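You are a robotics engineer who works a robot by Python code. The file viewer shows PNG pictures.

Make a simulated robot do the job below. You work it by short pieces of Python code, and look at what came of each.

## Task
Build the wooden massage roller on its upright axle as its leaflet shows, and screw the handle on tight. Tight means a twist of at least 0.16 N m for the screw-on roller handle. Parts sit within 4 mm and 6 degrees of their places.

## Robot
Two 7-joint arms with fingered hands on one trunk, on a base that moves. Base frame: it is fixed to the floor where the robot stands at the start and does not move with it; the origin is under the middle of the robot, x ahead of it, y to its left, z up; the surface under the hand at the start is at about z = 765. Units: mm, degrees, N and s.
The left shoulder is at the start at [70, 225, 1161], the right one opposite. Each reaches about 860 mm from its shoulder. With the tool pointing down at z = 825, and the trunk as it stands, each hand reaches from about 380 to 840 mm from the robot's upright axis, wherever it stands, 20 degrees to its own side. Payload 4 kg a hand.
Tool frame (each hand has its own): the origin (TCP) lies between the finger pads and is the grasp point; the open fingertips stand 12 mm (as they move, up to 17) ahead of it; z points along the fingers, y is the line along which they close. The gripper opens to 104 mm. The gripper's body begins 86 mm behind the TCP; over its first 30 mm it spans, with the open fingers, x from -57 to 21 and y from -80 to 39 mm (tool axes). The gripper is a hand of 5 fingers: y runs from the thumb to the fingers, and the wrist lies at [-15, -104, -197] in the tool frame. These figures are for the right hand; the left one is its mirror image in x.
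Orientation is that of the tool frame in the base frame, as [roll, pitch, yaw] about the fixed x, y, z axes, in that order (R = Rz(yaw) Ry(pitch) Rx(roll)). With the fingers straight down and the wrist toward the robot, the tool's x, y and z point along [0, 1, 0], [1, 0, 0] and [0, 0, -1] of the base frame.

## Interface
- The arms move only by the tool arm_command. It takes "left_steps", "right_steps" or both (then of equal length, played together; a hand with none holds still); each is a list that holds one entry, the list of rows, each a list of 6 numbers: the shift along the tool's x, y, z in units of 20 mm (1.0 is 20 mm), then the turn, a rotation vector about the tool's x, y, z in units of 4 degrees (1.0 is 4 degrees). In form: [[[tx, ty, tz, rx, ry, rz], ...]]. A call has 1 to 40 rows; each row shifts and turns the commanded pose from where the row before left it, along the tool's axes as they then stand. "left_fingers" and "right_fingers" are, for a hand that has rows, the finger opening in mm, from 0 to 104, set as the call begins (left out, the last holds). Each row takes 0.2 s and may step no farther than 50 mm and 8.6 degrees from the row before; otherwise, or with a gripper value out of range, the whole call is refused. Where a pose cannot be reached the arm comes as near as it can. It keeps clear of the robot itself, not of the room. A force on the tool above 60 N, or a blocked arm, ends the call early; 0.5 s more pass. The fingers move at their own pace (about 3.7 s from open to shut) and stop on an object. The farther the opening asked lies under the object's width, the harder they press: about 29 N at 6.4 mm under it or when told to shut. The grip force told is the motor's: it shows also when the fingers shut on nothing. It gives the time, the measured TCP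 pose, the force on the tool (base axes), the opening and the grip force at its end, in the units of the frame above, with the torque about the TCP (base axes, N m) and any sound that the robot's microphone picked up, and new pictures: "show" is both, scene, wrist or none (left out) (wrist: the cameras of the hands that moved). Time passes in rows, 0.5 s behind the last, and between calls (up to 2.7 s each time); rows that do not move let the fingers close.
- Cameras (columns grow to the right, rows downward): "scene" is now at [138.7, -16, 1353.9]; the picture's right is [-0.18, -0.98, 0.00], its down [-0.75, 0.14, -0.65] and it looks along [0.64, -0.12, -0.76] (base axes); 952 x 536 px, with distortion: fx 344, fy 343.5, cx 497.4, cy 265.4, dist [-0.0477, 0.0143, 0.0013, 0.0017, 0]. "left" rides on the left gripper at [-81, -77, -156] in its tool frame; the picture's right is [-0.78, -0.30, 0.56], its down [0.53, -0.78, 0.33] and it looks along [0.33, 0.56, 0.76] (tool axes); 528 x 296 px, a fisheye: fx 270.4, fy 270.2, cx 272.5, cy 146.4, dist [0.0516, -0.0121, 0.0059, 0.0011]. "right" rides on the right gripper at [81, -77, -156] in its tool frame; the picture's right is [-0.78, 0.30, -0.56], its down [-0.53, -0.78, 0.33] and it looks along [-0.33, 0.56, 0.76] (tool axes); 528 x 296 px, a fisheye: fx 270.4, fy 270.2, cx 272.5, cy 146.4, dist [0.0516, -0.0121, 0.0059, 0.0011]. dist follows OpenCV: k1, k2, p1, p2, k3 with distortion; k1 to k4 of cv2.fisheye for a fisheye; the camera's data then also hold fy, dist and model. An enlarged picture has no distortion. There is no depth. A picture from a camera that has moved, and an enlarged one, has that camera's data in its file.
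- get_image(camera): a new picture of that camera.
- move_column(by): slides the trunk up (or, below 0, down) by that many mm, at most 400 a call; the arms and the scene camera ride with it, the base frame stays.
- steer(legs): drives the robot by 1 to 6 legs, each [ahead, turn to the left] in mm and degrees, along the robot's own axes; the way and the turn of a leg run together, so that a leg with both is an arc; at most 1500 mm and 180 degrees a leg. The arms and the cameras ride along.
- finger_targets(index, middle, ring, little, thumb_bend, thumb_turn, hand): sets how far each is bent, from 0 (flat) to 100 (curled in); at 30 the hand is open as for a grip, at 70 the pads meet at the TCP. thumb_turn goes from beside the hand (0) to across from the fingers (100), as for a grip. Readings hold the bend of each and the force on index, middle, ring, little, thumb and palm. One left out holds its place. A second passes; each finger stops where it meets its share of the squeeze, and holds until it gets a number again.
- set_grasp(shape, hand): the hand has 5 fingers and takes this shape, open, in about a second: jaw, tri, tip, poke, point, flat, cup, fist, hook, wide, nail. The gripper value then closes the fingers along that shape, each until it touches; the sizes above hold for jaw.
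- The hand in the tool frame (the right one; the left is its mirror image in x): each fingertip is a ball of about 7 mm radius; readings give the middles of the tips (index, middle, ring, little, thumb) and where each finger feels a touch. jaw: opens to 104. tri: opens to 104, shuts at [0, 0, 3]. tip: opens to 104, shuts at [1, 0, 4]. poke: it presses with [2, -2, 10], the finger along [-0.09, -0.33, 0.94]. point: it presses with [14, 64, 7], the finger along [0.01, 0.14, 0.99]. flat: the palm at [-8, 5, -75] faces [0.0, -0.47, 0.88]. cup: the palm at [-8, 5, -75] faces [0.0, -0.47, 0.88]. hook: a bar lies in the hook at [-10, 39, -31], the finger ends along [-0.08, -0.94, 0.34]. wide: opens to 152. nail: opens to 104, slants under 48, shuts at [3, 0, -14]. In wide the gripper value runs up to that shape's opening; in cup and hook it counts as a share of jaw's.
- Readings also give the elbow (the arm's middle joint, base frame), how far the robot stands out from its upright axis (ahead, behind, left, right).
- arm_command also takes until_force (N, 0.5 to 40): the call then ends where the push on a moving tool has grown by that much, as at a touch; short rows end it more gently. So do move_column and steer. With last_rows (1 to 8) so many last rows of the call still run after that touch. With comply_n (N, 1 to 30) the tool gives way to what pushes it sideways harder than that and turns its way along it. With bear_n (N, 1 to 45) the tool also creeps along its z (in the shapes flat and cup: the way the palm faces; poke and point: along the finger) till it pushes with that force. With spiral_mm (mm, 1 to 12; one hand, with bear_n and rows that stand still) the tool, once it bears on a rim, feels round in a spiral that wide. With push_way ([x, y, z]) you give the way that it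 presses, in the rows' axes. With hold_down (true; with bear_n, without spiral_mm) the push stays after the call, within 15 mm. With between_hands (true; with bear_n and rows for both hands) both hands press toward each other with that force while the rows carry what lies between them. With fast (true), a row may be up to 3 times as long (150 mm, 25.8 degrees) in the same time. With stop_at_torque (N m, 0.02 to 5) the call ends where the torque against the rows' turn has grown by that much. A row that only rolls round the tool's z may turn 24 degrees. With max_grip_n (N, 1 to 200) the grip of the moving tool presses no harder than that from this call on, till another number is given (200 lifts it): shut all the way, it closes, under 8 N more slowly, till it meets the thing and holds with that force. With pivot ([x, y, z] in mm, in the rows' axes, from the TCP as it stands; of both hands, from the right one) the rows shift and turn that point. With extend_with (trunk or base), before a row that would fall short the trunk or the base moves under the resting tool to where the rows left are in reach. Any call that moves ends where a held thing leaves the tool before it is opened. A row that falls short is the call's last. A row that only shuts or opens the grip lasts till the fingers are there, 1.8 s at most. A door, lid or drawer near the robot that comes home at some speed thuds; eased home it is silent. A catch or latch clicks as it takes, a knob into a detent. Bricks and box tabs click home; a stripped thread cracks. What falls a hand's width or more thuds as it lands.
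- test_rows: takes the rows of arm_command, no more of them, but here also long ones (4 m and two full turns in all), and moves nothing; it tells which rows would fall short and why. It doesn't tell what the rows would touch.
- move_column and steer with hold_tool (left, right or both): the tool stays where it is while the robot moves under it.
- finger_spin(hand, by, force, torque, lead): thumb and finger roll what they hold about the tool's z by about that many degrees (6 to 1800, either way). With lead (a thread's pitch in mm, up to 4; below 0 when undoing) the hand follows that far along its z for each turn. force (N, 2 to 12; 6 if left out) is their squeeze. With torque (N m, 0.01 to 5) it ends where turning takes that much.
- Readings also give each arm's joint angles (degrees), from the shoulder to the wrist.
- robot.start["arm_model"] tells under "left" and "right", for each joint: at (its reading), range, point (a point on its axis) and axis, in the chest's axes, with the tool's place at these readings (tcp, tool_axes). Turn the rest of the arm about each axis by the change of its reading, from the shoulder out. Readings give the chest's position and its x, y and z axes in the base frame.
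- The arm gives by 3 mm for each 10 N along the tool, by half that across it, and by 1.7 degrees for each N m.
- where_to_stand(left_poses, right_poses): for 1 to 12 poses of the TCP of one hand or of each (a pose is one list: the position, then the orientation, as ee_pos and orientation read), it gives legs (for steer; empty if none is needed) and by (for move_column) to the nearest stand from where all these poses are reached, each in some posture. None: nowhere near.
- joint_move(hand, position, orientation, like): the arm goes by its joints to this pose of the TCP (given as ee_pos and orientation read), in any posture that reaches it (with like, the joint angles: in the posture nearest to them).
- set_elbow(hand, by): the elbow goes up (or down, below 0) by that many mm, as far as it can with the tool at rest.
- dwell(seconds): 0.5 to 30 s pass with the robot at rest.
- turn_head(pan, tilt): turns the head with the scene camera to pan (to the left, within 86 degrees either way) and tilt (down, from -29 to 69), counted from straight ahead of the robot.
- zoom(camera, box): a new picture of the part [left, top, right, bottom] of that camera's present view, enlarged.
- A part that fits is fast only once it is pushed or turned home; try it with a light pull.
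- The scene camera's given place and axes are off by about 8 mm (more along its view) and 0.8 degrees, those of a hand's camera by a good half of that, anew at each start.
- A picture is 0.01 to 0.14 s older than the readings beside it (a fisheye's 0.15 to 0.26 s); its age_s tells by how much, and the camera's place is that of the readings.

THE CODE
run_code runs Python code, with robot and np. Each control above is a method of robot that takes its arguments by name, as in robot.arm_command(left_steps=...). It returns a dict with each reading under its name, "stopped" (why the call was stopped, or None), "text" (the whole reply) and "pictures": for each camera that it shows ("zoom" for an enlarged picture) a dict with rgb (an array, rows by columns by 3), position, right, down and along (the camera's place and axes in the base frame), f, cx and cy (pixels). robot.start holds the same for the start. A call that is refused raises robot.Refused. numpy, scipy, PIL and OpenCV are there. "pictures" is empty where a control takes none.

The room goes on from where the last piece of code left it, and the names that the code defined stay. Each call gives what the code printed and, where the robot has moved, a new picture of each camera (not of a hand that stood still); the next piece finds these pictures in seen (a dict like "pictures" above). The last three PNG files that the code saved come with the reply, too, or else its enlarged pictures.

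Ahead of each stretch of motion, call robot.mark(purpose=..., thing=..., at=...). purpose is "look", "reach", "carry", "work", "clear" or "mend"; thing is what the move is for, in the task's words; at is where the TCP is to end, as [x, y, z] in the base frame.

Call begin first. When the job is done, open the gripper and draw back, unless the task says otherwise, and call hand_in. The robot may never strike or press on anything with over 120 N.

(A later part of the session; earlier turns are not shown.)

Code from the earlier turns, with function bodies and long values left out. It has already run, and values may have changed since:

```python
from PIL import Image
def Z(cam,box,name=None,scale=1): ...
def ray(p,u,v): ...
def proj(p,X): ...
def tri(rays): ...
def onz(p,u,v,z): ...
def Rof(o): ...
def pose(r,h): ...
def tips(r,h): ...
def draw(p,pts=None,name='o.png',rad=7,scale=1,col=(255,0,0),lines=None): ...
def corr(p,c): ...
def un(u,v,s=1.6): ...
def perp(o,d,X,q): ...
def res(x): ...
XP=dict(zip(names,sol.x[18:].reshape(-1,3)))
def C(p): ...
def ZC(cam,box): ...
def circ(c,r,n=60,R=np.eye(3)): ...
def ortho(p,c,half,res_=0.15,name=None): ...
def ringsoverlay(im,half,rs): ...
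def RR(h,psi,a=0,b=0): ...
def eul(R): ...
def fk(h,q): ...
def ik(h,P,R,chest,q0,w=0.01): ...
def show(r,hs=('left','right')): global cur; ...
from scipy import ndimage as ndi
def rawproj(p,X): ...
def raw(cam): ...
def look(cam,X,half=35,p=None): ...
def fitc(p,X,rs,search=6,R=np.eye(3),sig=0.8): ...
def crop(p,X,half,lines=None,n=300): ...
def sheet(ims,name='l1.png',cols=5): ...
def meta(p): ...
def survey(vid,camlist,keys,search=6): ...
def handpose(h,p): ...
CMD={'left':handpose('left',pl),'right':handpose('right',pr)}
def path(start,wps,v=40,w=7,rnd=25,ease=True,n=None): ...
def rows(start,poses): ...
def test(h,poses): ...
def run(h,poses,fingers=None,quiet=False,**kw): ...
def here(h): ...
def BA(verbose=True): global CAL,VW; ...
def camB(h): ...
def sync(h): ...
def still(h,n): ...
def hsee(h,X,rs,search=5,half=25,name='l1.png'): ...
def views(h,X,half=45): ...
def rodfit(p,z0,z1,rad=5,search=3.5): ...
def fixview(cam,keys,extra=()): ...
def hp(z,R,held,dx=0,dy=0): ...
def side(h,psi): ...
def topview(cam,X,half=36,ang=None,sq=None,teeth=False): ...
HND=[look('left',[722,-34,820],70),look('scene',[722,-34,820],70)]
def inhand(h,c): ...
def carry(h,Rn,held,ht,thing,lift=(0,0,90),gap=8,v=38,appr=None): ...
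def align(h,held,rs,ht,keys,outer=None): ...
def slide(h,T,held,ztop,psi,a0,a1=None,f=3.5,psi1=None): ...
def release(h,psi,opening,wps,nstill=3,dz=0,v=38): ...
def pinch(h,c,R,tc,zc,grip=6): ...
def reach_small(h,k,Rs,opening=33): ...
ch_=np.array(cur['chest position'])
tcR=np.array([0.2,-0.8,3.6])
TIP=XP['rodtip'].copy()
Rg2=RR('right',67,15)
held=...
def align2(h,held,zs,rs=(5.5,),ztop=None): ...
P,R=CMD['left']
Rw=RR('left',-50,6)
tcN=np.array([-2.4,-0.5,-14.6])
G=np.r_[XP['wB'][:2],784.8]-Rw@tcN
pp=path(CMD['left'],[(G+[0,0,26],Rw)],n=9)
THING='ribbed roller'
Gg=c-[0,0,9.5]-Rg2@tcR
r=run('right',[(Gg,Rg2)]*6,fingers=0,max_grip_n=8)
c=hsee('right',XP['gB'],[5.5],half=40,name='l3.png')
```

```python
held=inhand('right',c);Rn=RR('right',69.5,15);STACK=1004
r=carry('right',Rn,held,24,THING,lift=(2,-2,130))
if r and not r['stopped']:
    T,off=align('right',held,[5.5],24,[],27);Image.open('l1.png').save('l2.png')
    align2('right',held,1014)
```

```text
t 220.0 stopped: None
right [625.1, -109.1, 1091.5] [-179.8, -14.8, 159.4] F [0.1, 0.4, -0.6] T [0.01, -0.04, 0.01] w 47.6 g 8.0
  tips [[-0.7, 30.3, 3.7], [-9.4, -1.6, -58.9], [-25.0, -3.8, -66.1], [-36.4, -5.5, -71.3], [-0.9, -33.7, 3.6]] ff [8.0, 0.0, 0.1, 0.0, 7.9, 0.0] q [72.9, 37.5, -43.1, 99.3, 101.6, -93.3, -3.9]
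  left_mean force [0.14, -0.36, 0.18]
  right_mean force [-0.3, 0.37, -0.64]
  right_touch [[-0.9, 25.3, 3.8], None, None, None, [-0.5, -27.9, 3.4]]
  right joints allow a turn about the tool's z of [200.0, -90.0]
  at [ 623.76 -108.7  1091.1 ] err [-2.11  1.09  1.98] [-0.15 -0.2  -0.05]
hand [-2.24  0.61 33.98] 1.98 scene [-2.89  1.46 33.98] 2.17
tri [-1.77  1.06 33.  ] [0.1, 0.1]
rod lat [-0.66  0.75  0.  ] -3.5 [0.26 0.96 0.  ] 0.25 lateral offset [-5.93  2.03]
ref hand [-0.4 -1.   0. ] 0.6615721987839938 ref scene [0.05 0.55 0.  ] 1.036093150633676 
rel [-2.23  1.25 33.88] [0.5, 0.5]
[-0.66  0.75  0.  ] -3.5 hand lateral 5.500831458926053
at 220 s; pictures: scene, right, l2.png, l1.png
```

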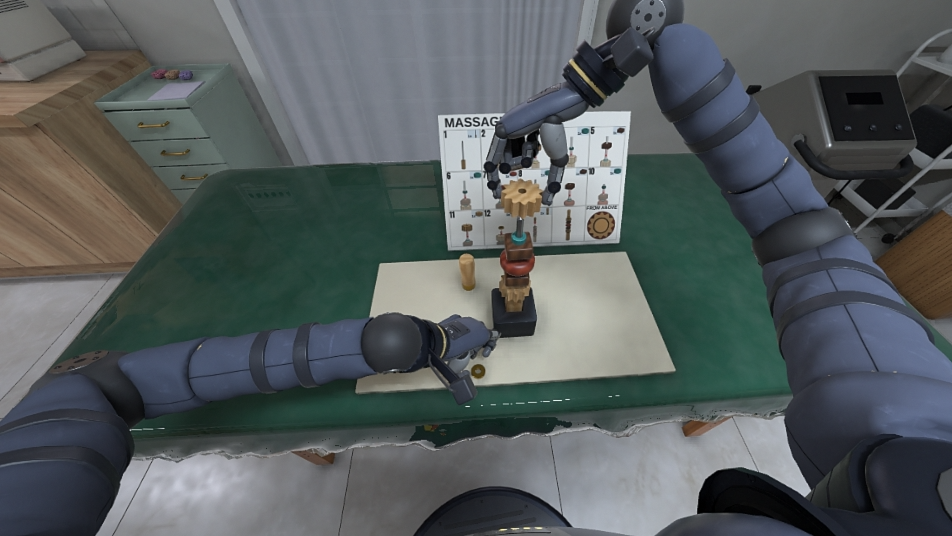

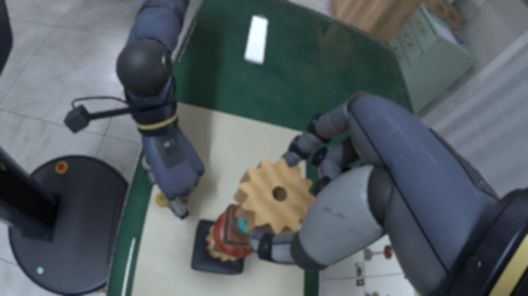

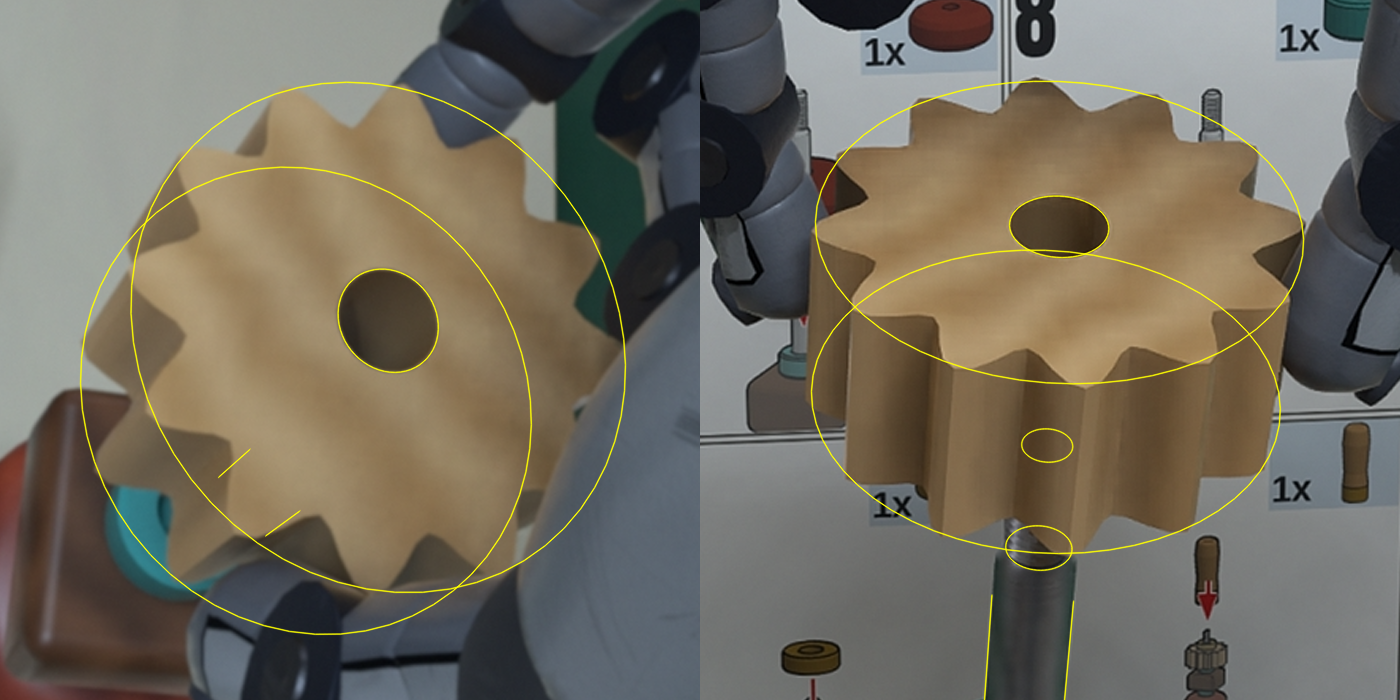

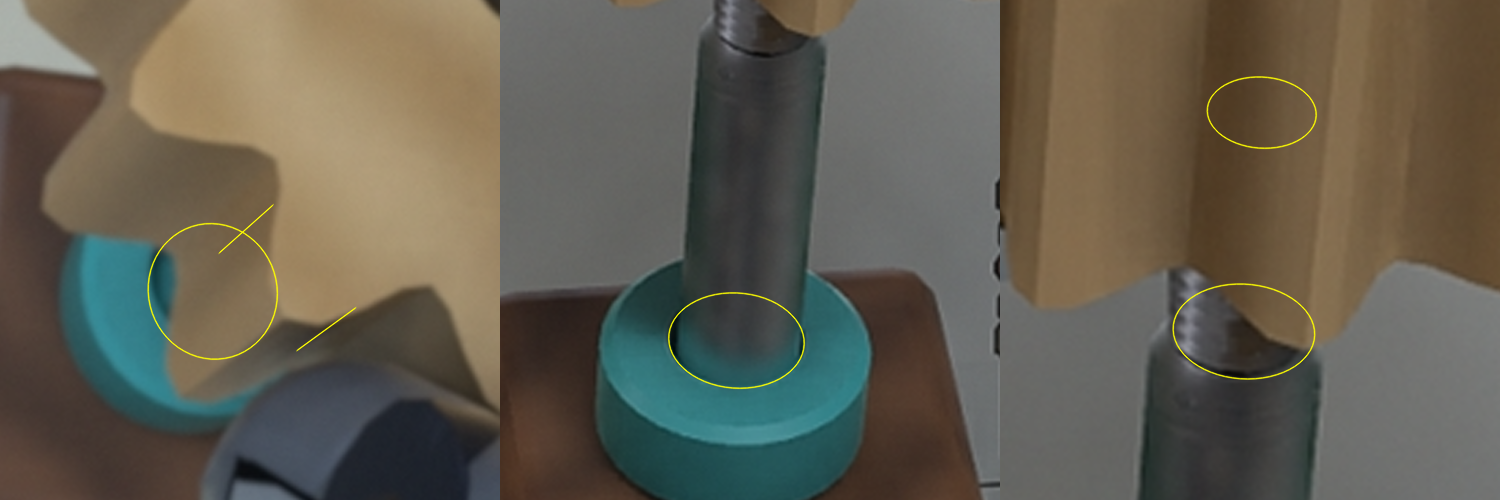

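```python
r=slide('right',TIP+[-2.0,0.85,33.2],held,1037.7,69.5,15)
views('right',np.r_[TIP[:2],1035],55)
```

```text
t 223.3 stopped: None
right [626.2, -109.8, 1033.2] [-179.8, -14.7, 159.5] F [0.8, 0.2, 1.4] T [-0.03, 0.01, -0.02] w 47.6 g 8.2
  tips [[-0.7, 30.3, 3.7], [-9.4, -1.6, -58.9], [-25.0, -3.8, -66.1], [-36.4, -5.5, -71.3], [-0.9, -33.7, 3.6]] ff [7.9, 0.0, 0.1, 0.0, 8.0, 0.0] q [65.3, 39.4, -44.4, 101.6, 97.8, -88.6, -8.0]
  right_touch [[-1.0, 25.3, 4.4], None, None, None, [0.0, -28.2, 2.5]]
  right joints allow a turn about the tool's z of [210.0, -140.0]
  at [ 625.53 -110.35 1031.84] err [-0.34 -0.56  1.15] [-0.21 -0.21 -0.02]
part top now [ 624.41 -110.65 1038.84]
at 223 s; pictures: scene, right, l2.png
```

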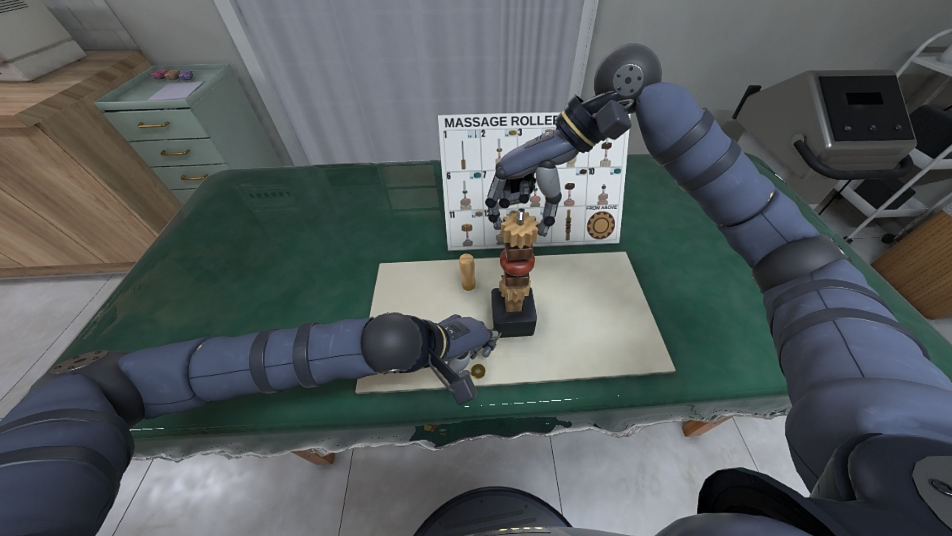

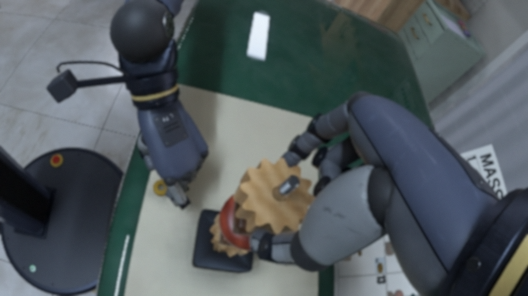

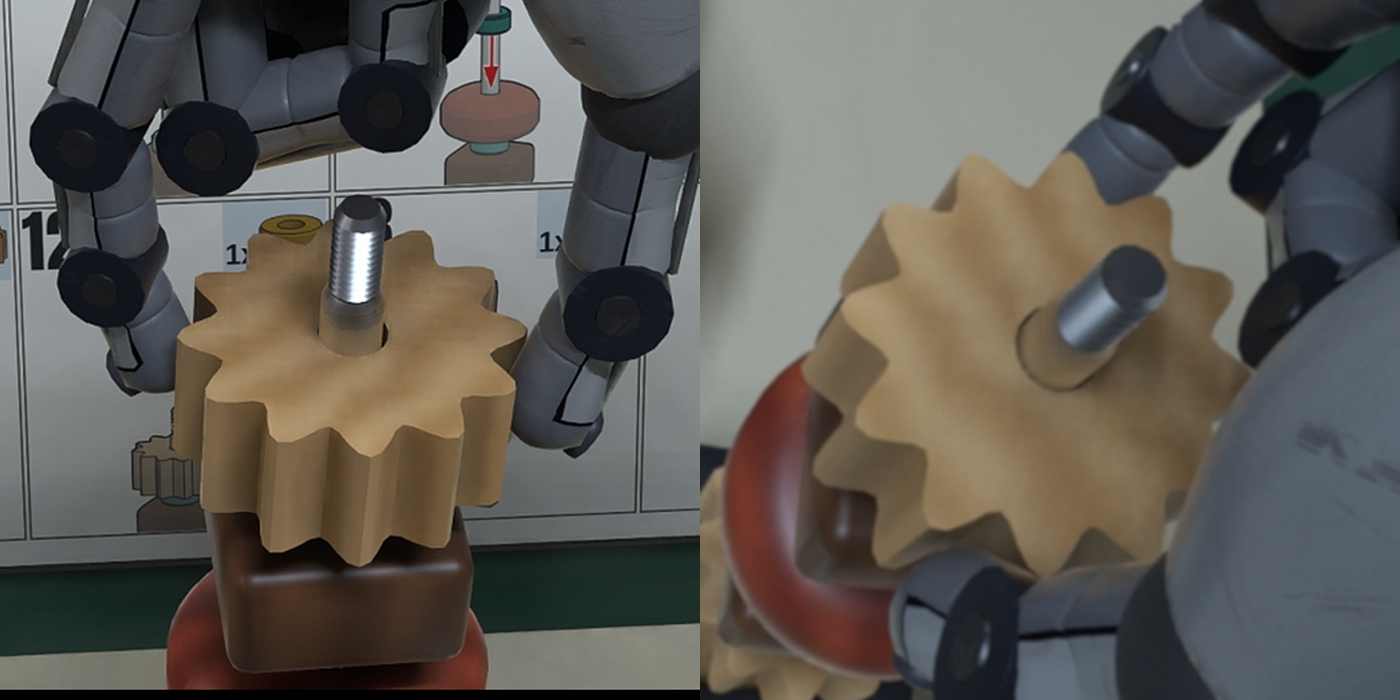

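```python
sync('right');P,R=CMD['right']
r=release('right',69.5,68,[(P+side('right',69.5)*28+[0,0,52],R),(np.array([700,-250,1090.]),R)],nstill=3,dz=0)
THING='brass washer';robot.mark(purpose='reach',thing=THING,at=list(G))
c=hsee('left',XP['wB'],[5.5,13],half=30,name='l3.png')
G=np.r_[c[:2],784.8]-Rw@tcN
pp=path(CMD['left'],[(G+[0,0,14],Rw),(G+[0,0,5],Rw)],v=12,rnd=4);pp+=[pp[-1]]
r=run('left',pp)
c=hsee('left',XP['wB'],[5.5,13],half=30,name='l3.png')
r=pinch('left',c,Rw,tcN,784.8,grip=5)
c=hsee('left',XP['wB'],[5.5,13],half=30,name='l3.png')
views('left',XP['wB'],45)
```

```text
t 226.8 stopped: None
right [702.5, -250.2, 1088.1] [-179.9, -14.8, 159.5] F [0.1, -0.4, 0.0] T [0.04, -0.04, 0.0] w 69.0 g 0.0
  tips [[-1.0, 41.5, 4.1], [-8.4, -4.1, -46.3], [-25.6, -7.6, -56.2], [-35.7, -8.1, -62.2], [0.2, -42.5, 3.1]] ff [0.0, 0.0, 0.0, 0.0, 0.0, 0.1] q [76.3, 42.0, -41.3, 72.5, 102.7, -103.7, -30.4]
  right joints allow a turn about the tool's z of [180.0, -40.0]
  at [ 702.49 -250.03 1087.87] err [ 2.49 -0.03 -2.13] [-0.1  -0.23 -0.02]
seen [525.31 -28.47 784.85] 1.47 in tool [-0.2   2.2  14.75]
t 227.9 stopped: None
left [529.2, -29.7, 773.9] [-179.7, 6.3, 40.3] F [0.4, 0.1, -0.4] T [-0.01, 0.02, 0.02] w 36.7 g 0.0
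  tips [[-1.8, 24.8, -13.6], [9.2, -4.1, -46.9], [24.8, -7.4, -55.2], [35.9, -8.1, -62.3], [-2.9, -26.4, -14.6]] ff [0.1, 0.1, 0.0, 0.1, 0.1, 0.0] q [55.7, 31.9, -91.1, 118.2, 34.1, -55.6, 47.0]
  left joints allow a turn about the tool's z of [210.0, -120.0]
  at [527.6  -27.76 774.32] err [ 1.31  0.55 -0.71] [-0.1   0.34  0.25]
seen [524.91 -27.97 784.85] 1.49 in tool [ -3.34  -1.6  -10.22]
t 229.4 stopped: stopped in row 5 (left hand): the force on the tool changed by as much as was asked; the commanded pose now lies on the row's line, as far along as the tool got
left [526.8, -27.9, 769.1] [-179.8, 6.3, 40.3] F [1.3, 0.5, 1.0] T [0.02, 0.01, -0.02] w 36.3 g 0.0
  tips [[-1.8, 24.8, -13.6], [9.2, -4.1, -46.9], [24.8, -7.4, -55.2], [35.9, -8.1, -62.3], [-2.9, -26.4, -14.6]] ff [0.4, 0.1, 0.0, 0.0, 0.0, 0.0] q [55.0, 31.9, -91.2, 118.1, 33.2, -55.4, 47.1]
  left_touch [[-5.4, 20.7, -7.2], None, None, None, None]
  left joints allow a turn about the tool's z of [210.0, -70.0]
  stopped in row 5 (left hand) the force on the tool changed by as much as was asked; the commanded pose now lies on the row's line, as far along as the tool got
  at [526.26 -29.13 770.41] err [ 0.37 -1.33  3.88] [-0.09  0.29  0.25]
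t 231.5 stopped: None
left [526.7, -28.4, 770.8] [-179.9, 6.3, 40.3] F [0.9, 0.5, 3.8] T [-0.04, 0.01, -0.01] w 20.3 g 4.8
  tips [[-3.3, 17.0, -12.9], [8.6, -3.3, -56.7], [25.2, -5.6, -62.8], [36.6, -5.4, -68.6], [-2.6, -19.2, -15.0]] ff [7.9, 0.1, 0.1, 0.0, 6.2, 0.0] q [55.0, 31.9, -91.2, 118.0, 33.2, -55.3, 47.1]
  left_mean force [0.65, 0.31, 2.95]
  left_touch [[-2.2, 14.0, -11.3], None, None, None, [-2.0, -13.4, -13.1]]
  right_mean force [0.06, -0.25, 0.09]
  left joints allow a turn about the tool's z of [210.0, -120.0]
  at [526.77 -29.34 770.55] err [ 0.24 -0.82  0.8 ] [-0.17  0.22  0.27]
seen [527.01 -29.87 784.85] 1.44 in tool [ -1.72   0.56 -14.19]
at 232 s; pictures: scene, right, left, l3.png, l2.png
```

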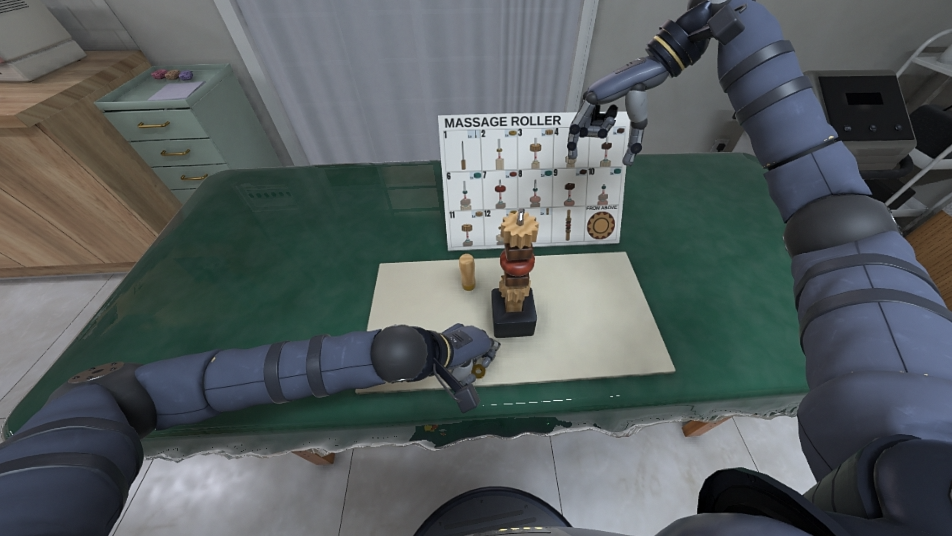

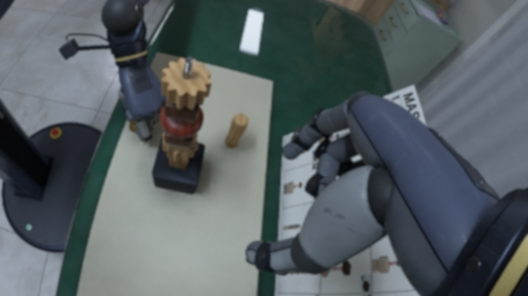

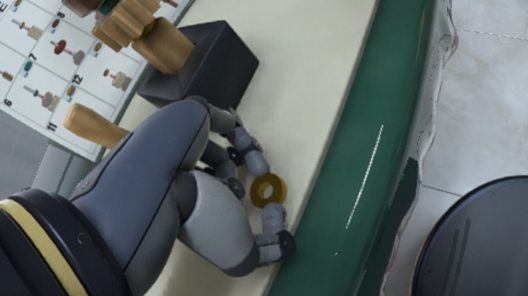

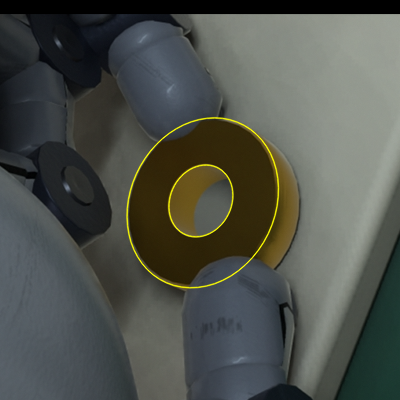

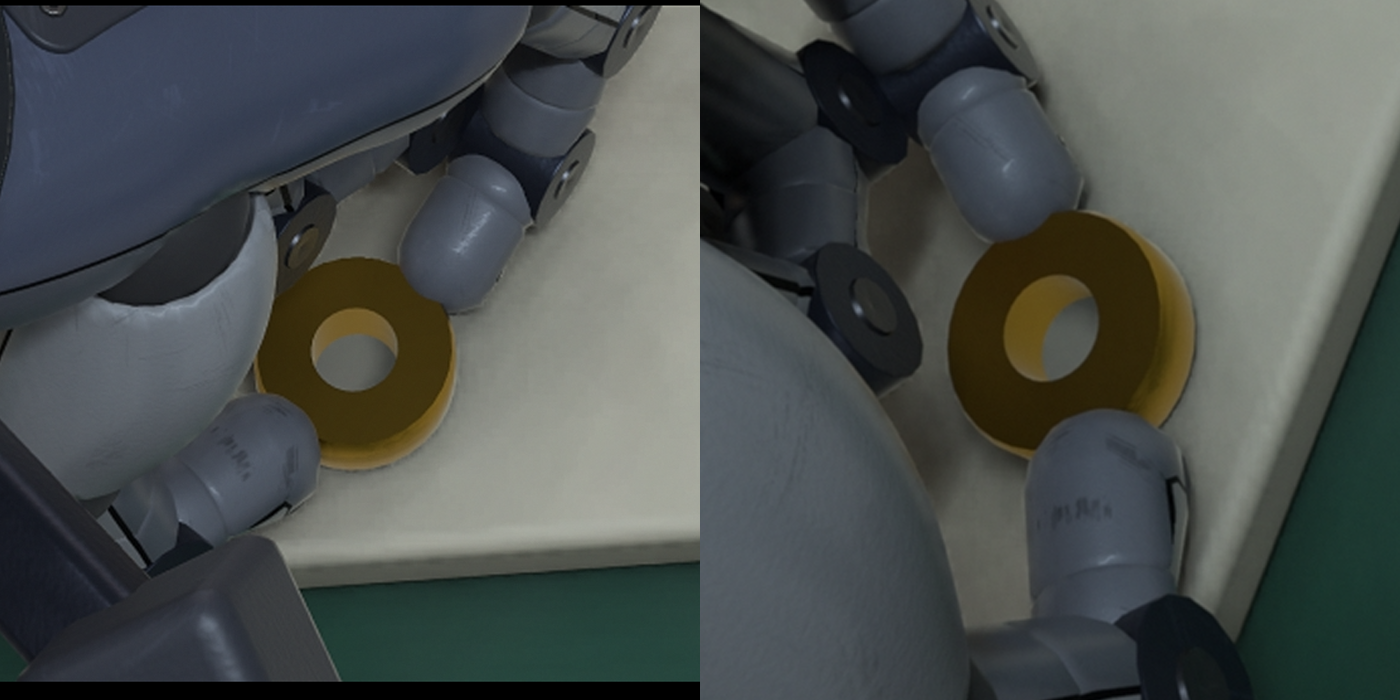

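```python
held=(inhand('left',c)+np.array([-2.2,0.2,-13.8]))/2;STACK=1038
r=carry('left',Rw,held,8,THING,lift=(-3,4,90),v=35)
def align3(held,rs,hands=('right','scene')):
    P,R=here('left');X=P+R@held;rays=[];ims=[]
    for cam in hands:
        p=look(cam,X-[0,0,15],40);c,uv,s=fitc(p,X,list(rs),5)
        B=np.r_[TIP[:2],1038];b,_,s2=fitc(p,B,[5.5],3);n,l,L=rodfit(p,1040,1045,5,2.5)
        o,d=ray(C(p),*uv);rays.append((o-(b-B),d));print(cam,c-TIP,round(s,2),'ref',b-B,round(s2,2),'rod',n,round(l,2),'lat',round((c-TIP)@n-l,2))
        ims.append(crop(p,X-[0,0,18],32,[circ(c,r_) for r_ in rs]+[circ(c-[0,0,8],13),circ(b,5.5)]+L,700))
    T,e=tri(rays);print('rel',T-TIP,e);sheet(ims)
if r and not r['stopped']: align3(held,[5.5,13])
```

```text
t 235.2 stopped: None
left [626.8, -108.8, 1065.2] [-179.8, 6.0, 40.2] F [-0.3, -0.4, -0.9] T [0.03, 0.02, 0.0] w 20.8 g 5.0
  tips [[-2.9, 17.2, -14.4], [8.6, -3.3, -56.7], [25.2, -5.0, -64.9], [35.8, -6.4, -70.6], [-2.1, -18.9, -14.5]] ff [6.2, 0.1, 0.0, 0.0, 6.5, 0.0] q [87.7, 13.5, -69.9, 99.4, 74.1, -76.4, 36.9]
  left_mean force [0.55, 0.12, -0.36]
  left_touch [[-1.7, 11.9, -11.9], None, None, None, [-1.3, -13.4, -11.9]]
  right_mean force [0.03, 0.25, -0.3]
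  left joints allow a turn about the tool's z of [120.0, -120.0]
  at [ 625.94 -108.22 1064.61] err [ 1.04  1.3  -1.39] [0.12 0.07 0.14]
right [ 2.06  1.57 14.61] 0.84 ref [ 0.45 -1.25  0.  ] 0.93 rod [-1.   -0.07  0.  ] 2.0 lat -4.16
scene [ 2.31  2.22 14.61] 1.32 ref [ 2.35 -0.35  0.  ] 1.02 rod [0.26 0.96 0.  ] 0.15 lat 2.6
rel [ 1.25  2.64 14.16] [0.6, 0.6]
at 235 s; pictures: scene, left, l1.png
```

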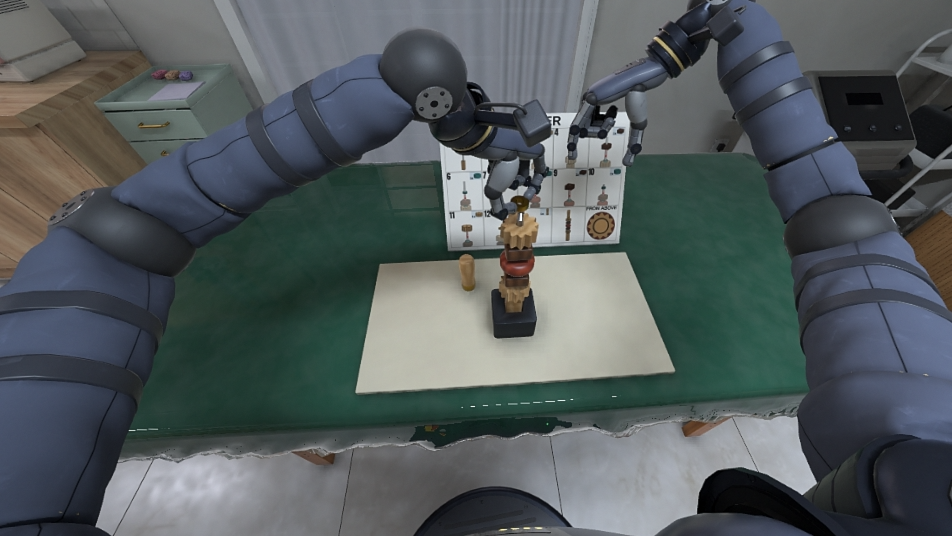

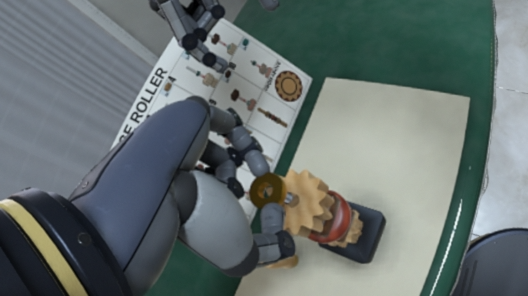

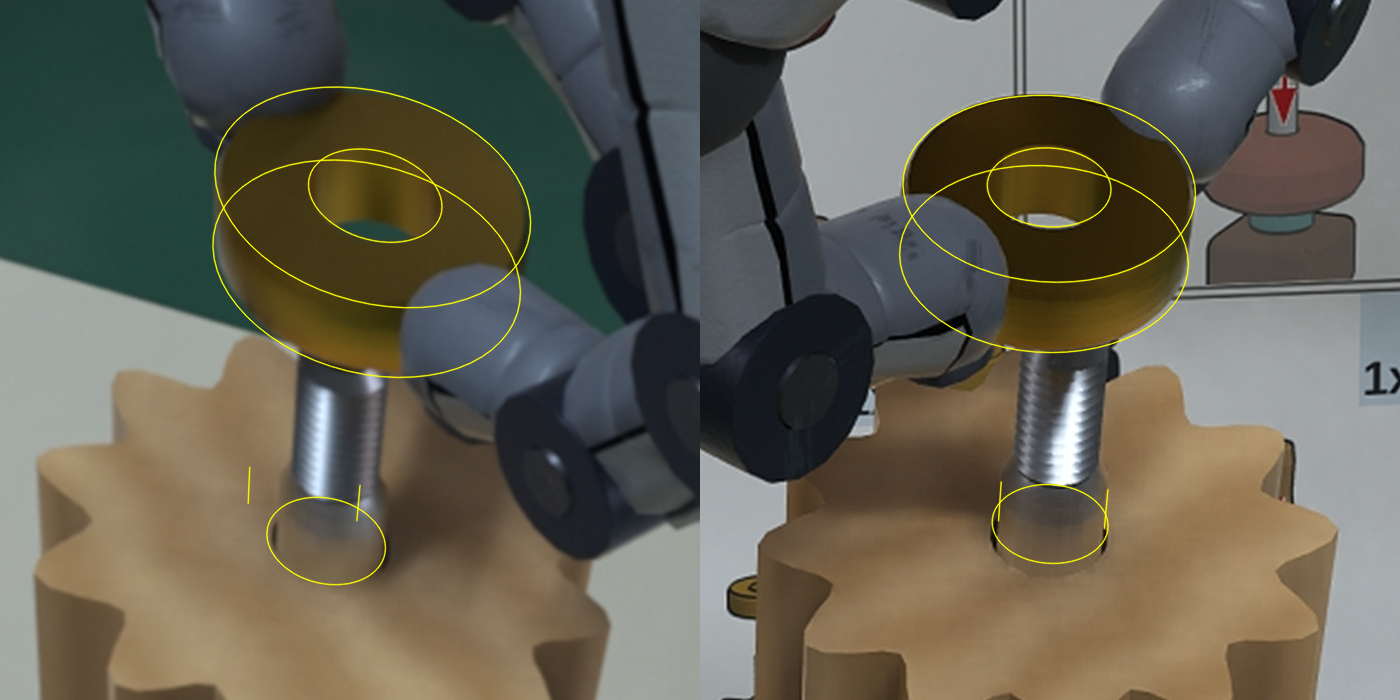

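```python
P,R=here('left');X=P+R@held;A=[];b=[];rays=[]
for cam in('right','scene'):
    p=look(cam,X-[0,0,15],40);c,uv,s=fitc(p,X,[5.5,13],5);n,l,L=rodfit(p,1049,1059,3.9,2)
    A.append(n[:2]);b.append((c-TIP)@n-l);print(cam,l);rays.append(ray(C(p),*uv))
off=np.linalg.solve(A,b);T,e=tri(rays);print(off,T-TIP,e)
if np.linalg.norm(off-[1.6,2.3])<1:
    r=slide('left',np.r_[TIP[:2]+off,T[2]],held,1046.8,-50,6,f=3)
    views('right',np.r_[TIP[:2],1045],40)
```

```text
right -0.6999999999999988
scene 0.20000000000000195
[1.36 2.32] [ 2.24  2.11 14.39] [0.3, 0.3]
t 237.4 stopped: None
left [624.2, -110.9, 1032.4] [-179.8, 6.0, 40.2] F [0.7, 0.3, -0.8] T [-0.03, -0.01, 0.01] w 20.9 g 5.2
  tips [[-2.9, 17.2, -14.4], [8.6, -3.3, -56.7], [25.2, -5.0, -64.9], [35.8, -6.4, -70.6], [-2.1, -18.9, -14.5]] ff [6.4, 0.1, 0.0, 0.0, 6.5, 0.0] q [85.5, 14.0, -73.0, 101.0, 71.2, -73.4, 38.4]
  left_touch [[-1.6, 12.0, -12.2], None, None, None, [-1.2, -13.2, -11.5]]
  left joints allow a turn about the tool's z of [120.0, -130.0]
  at [ 624.09 -111.13 1031.01] err [-0.81 -1.61 -1.67] [0.12 0.08 0.31]
part top now [ 623.98 -111.76 1045.13]
at 237 s; pictures: scene, left, l2.png
```

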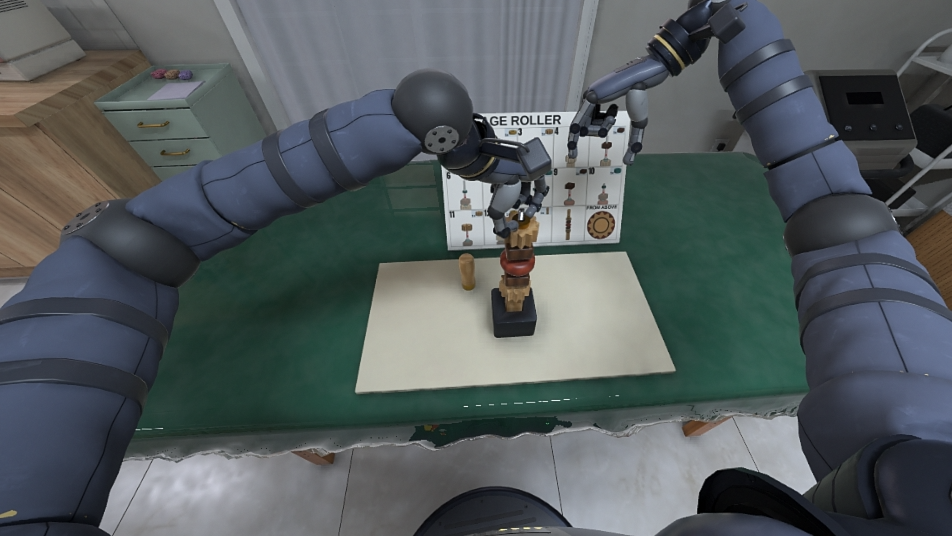

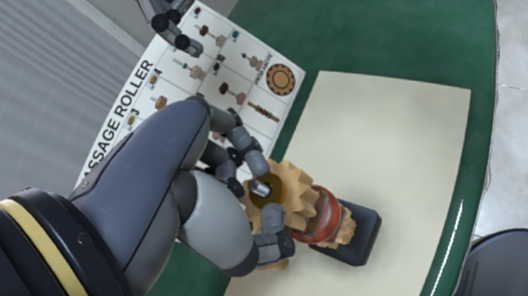

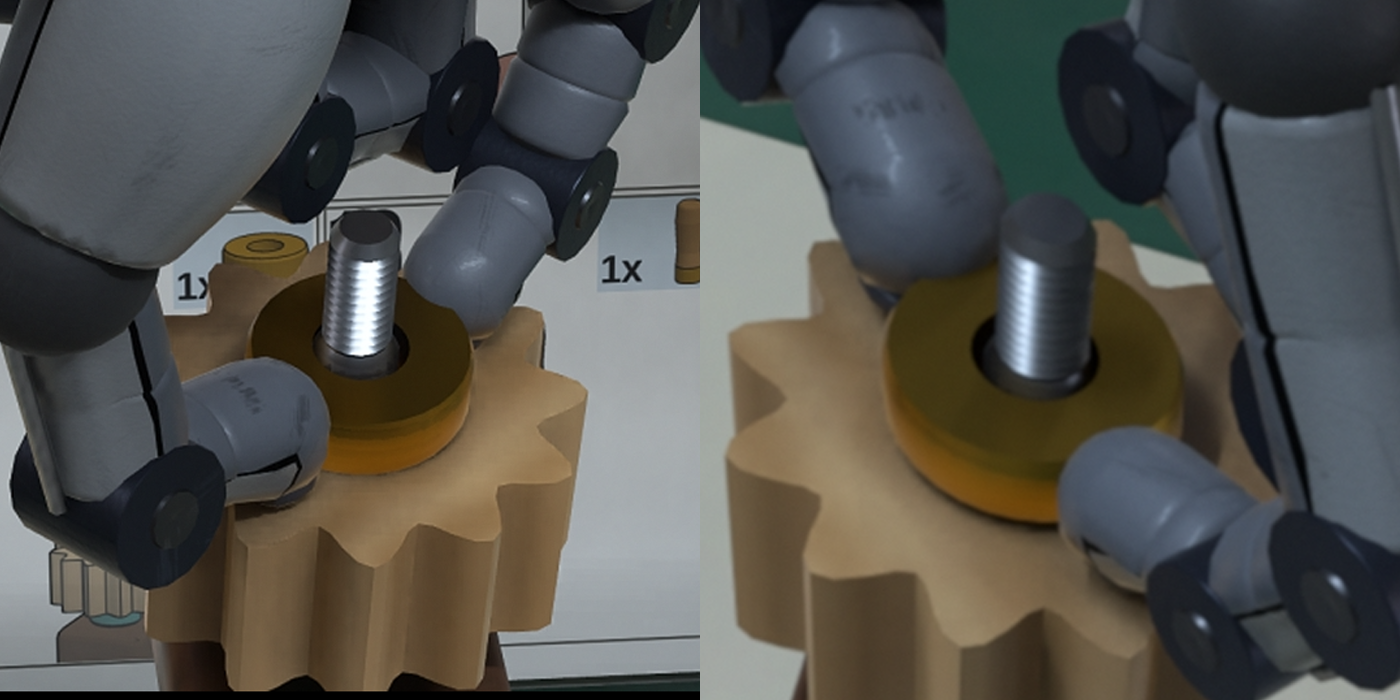

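```python
HND.append(look('scene',[724,-33,822],70))
def latfit(p,c0,z0,z1,rads,search=4):
    q=C(p);im=ndi.gaussian_filter(np.sqrt(p['rgb'].astype(float)),[.8,.8,0])
    d=np.r_[c0[:2],0]-q['position'];n=np.array([-d[1],d[0],0]);n/=np.linalg.norm(n)
    zs=np.linspace(z0,z1,30);g=np.arange(-25,25,.05)
    P=np.r_[c0[:2],0]+zs[:,None,None]*np.array([0,0,1.])+g[None,:,None]*n
    uv=proj(q,P.reshape(-1,3));S=np.stack([ndi.map_coordinates(im[...,c],[uv[:,1],uv[:,0]],order=1,mode='nearest') for c in range(3)],-1).reshape(P.shape)
    E=np.sqrt(np.linalg.norm(np.roll(S,4,1)-np.roll(S,-4,1),axis=-1)).mean(0)
    o=np.arange(-search,search,.05);best=max(((np.interp(o-rd,g,E)+np.interp(o+rd,g,E)).max(),o[(np.interp(o-rd,g,E)+np.interp(o+rd,g,E)).argmax()],rd) for rd in rads)
    return n,best[1],best[2],best[0]
hc=np.array([724,-33,776.8])
for z0,z1 in((780,790),(805,815),(845,855)):
    A=[];b=[]
    for p in HND:
        n,l,rd,s=latfit(p,hc,z0,z1,np.arange(12,18,.1));A.append(n[:2]);b.append(l);print(p['cam'],n,round(l,2),round(rd,1),round(s,2))
    print(z0,hc[:2]+np.linalg.lstsq(np.array(A),b,rcond=None)[0])
hc=np.array([724.3,-32.6,776.8])
sheet([crop(p,hc+[0,0,45],62,[circ(hc,13.5),circ(hc+[0,0,16],15),circ(hc+[0,0,82],15.5),circ(hc+[0,0,90],11)],470) for p in (HND[0],HND[2],HND[3])])
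sync('left');P,R=CMD['left']
for psi in(-30,-50,-70):
    Rh=RR('left',psi,0)
    print(psi);test('left',[(P+[20,20,50],R),(hc+[0,0,200],RR('left',-60)),(hc+[0,0,80],RR('left',-60)),(hc+[0,0,380],Rh),(TIP+[0,0,95],Rh),(TIP+[0,0,65],Rh),(TIP+[0,0,65],RR('left',psi-50))])
    q,e,pts=ik('left',TIP+[0,0,85],Rh,ch_,np.array(cur['left_joint angles']));print(q)
```

```text
left [0.97 0.24 0.  ] 0.75 14.4 1.52
scene [0.04 1.   0.  ] -0.25 14.7 2.05
right [-0.93  0.37  0.  ] -1.1 14.7 1.58
scene [0.04 1.   0.  ] -0.55 14.3 1.75
780 [724.94 -33.46]
left [0.97 0.24 0.  ] 0.75 13.6 2.27
scene [0.04 1.   0.  ] -0.35 13.8 2.01
right [-0.93  0.37  0.  ] -0.5 13.3 1.9
scene [0.04 1.   0.  ] -0.2 13.6 1.97
805 [724.64 -33.25]
left [0.97 0.24 0.  ] 0.7 16.0 2.49
scene [0.04 1.   0.  ] -0.6 15.6 2.61
right [-0.93  0.37  0.  ] -0.55 15.6 2.44
scene [0.04 1.   0.  ] -0.25 15.6 1.86
845 [724.63 -33.4 ]
-30
every row is in reach
left fingertips at the last pose, as now bent (base frame): [[625.0, -128.0, 1143.0], [633.0, -106.0, 1186.0], [649.0, -101.0, 1193.0], [659.0, -98.0, 1199.0], [620.0, -92.0, 1144.0]]
[102.32   6.82 -70.08  95.81  72.51 -90.88  57.75]
-50
every row is in reach
left fingertips at the last pose, as now bent (base frame): [[619.0, -127.0, 1143.0], [634.0, -109.0, 1186.0], [650.0, -110.0, 1193.0], [661.0, -111.0, 1199.0], [626.0, -91.0, 1144.0]]
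[ 98.93   9.51 -67.04  94.23  79.14 -83.5   35.46]
-70
every row is in reach
left fingertips at the last pose, as now bent (base frame): [[614.0, -124.0, 1143.0], [634.0, -112.0, 1186.0], [649.0, -118.0, 1193.0], [659.0, -123.0, 1199.0], [633.0, -93.0, 1144.0]]
[ 94.97   9.16 -62.64  89.09  87.58 -81.84  11.04]
at 237 s; pictures: scene, l1.png
```

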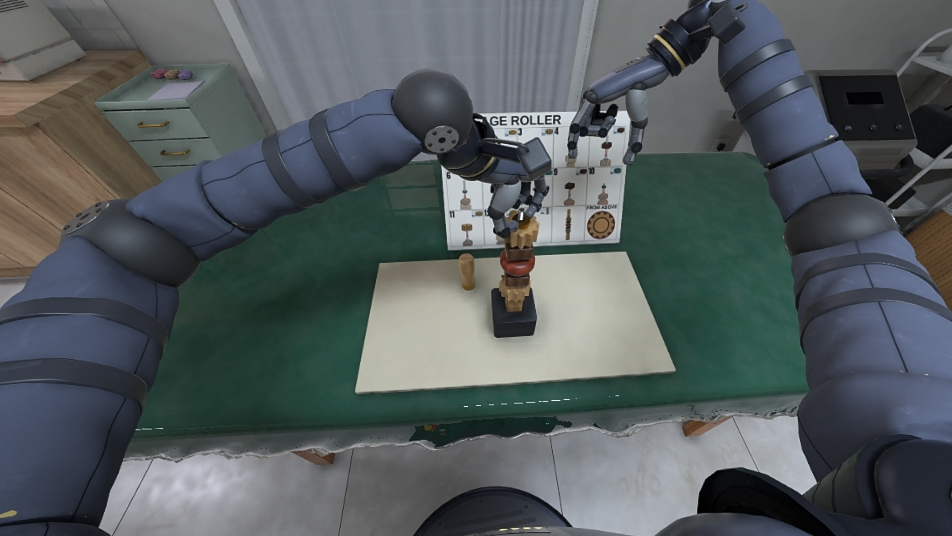

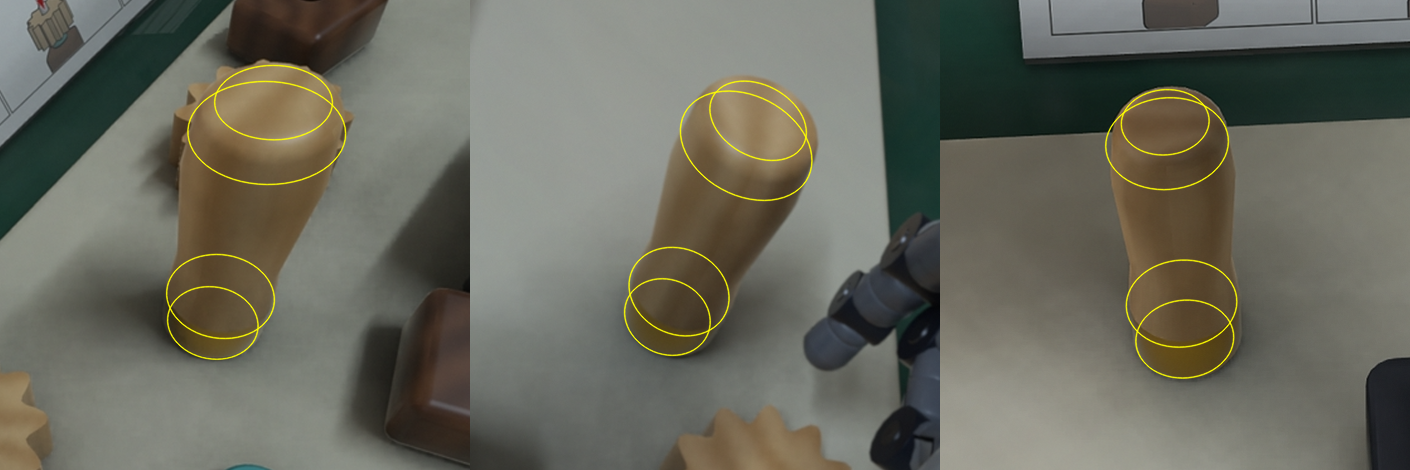

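```python
hc=np.array([724.7,-33.4,776.8]);Rh=RR('left',-52,0);tcH=np.array([-0.2,-1.0,3.6])
G=hc+[0,0,74]-Rh@tcH
r=release('left',-50,36,[(P+side('left',-50)*8+[0,0,34],R),(np.r_[G[:2]-[25,18],1050],Rh),(G+[0,0,110],Rh)],nstill=3,dz=0,v=40)
THING='screw-on roller handle';robot.mark(purpose='reach',thing=THING,at=list(G))
r=robot.set_grasp(shape='tip',hand='left');show(r,'left');sync('left')
pp=path(CMD['left'],[(G,Rh)],n=8);pp+=[pp[-1]]
r=run('left',pp,fingers=46)
def hmeas(c0,z0,z1,camlist=('left','scene','right'),rads=np.arange(14,17,.1),name='l1.png'):
    A=[];b=[];ims=[]
    for cam in camlist:
        X=np.r_[c0[:2],(z0+z1)/2];p=look(cam,X,50)
        if p is None: continue
        n,l,rd,s=latfit(p,c0,z0,z1,rads);A.append(n[:2]);b.append(l);print(cam,n,round(l,2),round(rd,1),round(s,2))
        ims.append(crop(p,X,50,[np.array([np.r_[c0[:2],z]+(l+k*rd)*n for z in(z0,z1)]) for k in(-1,1)],470))
    sheet(ims,name);return np.array(A),np.array(b)
print('tips mid',tips(r,'left')[[0,4]].mean(0),here('left')[0]+Rh@tcH)
ims=[]
for cam in('left','scene','right'):
    p=look(cam,hc+[0,0,75],55);tt=tips(r,'left')
    ims.append(crop(p,hc+[0,0,75],50,[circ(hc+[0,0,82],15.5),circ(hc+[0,0,90],11),circ(tt[0],6.3),circ(tt[4],7)],470))
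sheet(ims)
sheet([topview('scene',np.r_[TIP[:2],1038],36,-5,teeth=True),crop(look('scene',np.r_[TIP[:2],1030],50),np.r_[TIP[:2],1030],50,None,400),crop(look('right',np.r_[TIP[:2],1030],50),np.r_[TIP[:2],1030],50,None,400)],'l2.png')
```

```text
t 241.0 stopped: None
left [726.6, -33.2, 962.9] [-180.0, 0.1, 38.6] F [-0.2, -0.3, 0.0] T [0.01, 0.01, -0.02] w 35.4 g 0.0
  tips [[-1.9, 24.7, -13.6], [8.7, -3.8, -47.5], [24.1, -6.9, -56.0], [35.7, -8.4, -62.1], [-0.6, -26.4, -15.1]] ff [0.0, 0.1, 0.0, 0.0, 0.0, 0.0] q [79.1, 21.5, -74.7, 89.5, 70.3, -65.2, 15.3]
  left joints allow a turn about the tool's z of [90.0, -150.0]
  at [725.91 -31.58 963.49] err [ 0.44  2.49 -0.91] [-0.01  0.11  0.46]
t 241.9 stopped: None
left [726.8, -33.5, 962.9] [-180.0, 0.1, 38.6] F [-0.4, 0.7, -0.6] T [0.01, -0.01, 0.02] w 103.2 g 0.1
  tips [[-0.4, 58.0, 1.5], [8.7, -3.8, -47.5], [24.1, -6.9, -56.0], [35.7, -8.4, -62.1], [-1.8, -59.3, 2.7]] ff [0.0, 0.0, 0.0, 0.1, 0.1, 0.0] q [79.1, 21.5, -74.7, 89.5, 70.3, -65.2, 15.3]
t 243.9 stopped: None
left [724.9, -36.9, 854.7] [-179.9, 0.1, 38.3] F [0.2, -0.2, -0.4] T [-0.03, 0.03, 0.0] w 45.5 g 0.0
  tips [[0.1, 30.0, 4.6], [8.7, -3.8, -47.5], [25.2, -6.9, -55.8], [36.8, -8.3, -62.0], [0.2, -31.3, 2.8]] ff [0.1, 0.0, 0.1, 0.1, 0.0, 0.1] q [69.5, 21.0, -79.9, 86.4, 62.2, -55.1, 14.6]
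  left joints allow a turn about the tool's z of [90.0, -140.0]
  at [724.07 -35.95 854.2 ] err [-1.4  -1.89 -0.2 ] [-0.02  0.05  0.48]
tips mid [724.61 -36.3  851.  ] [723.3  -35.29 850.6 ]
at 244 s; pictures: scene, left, l1.png, l2.png
```

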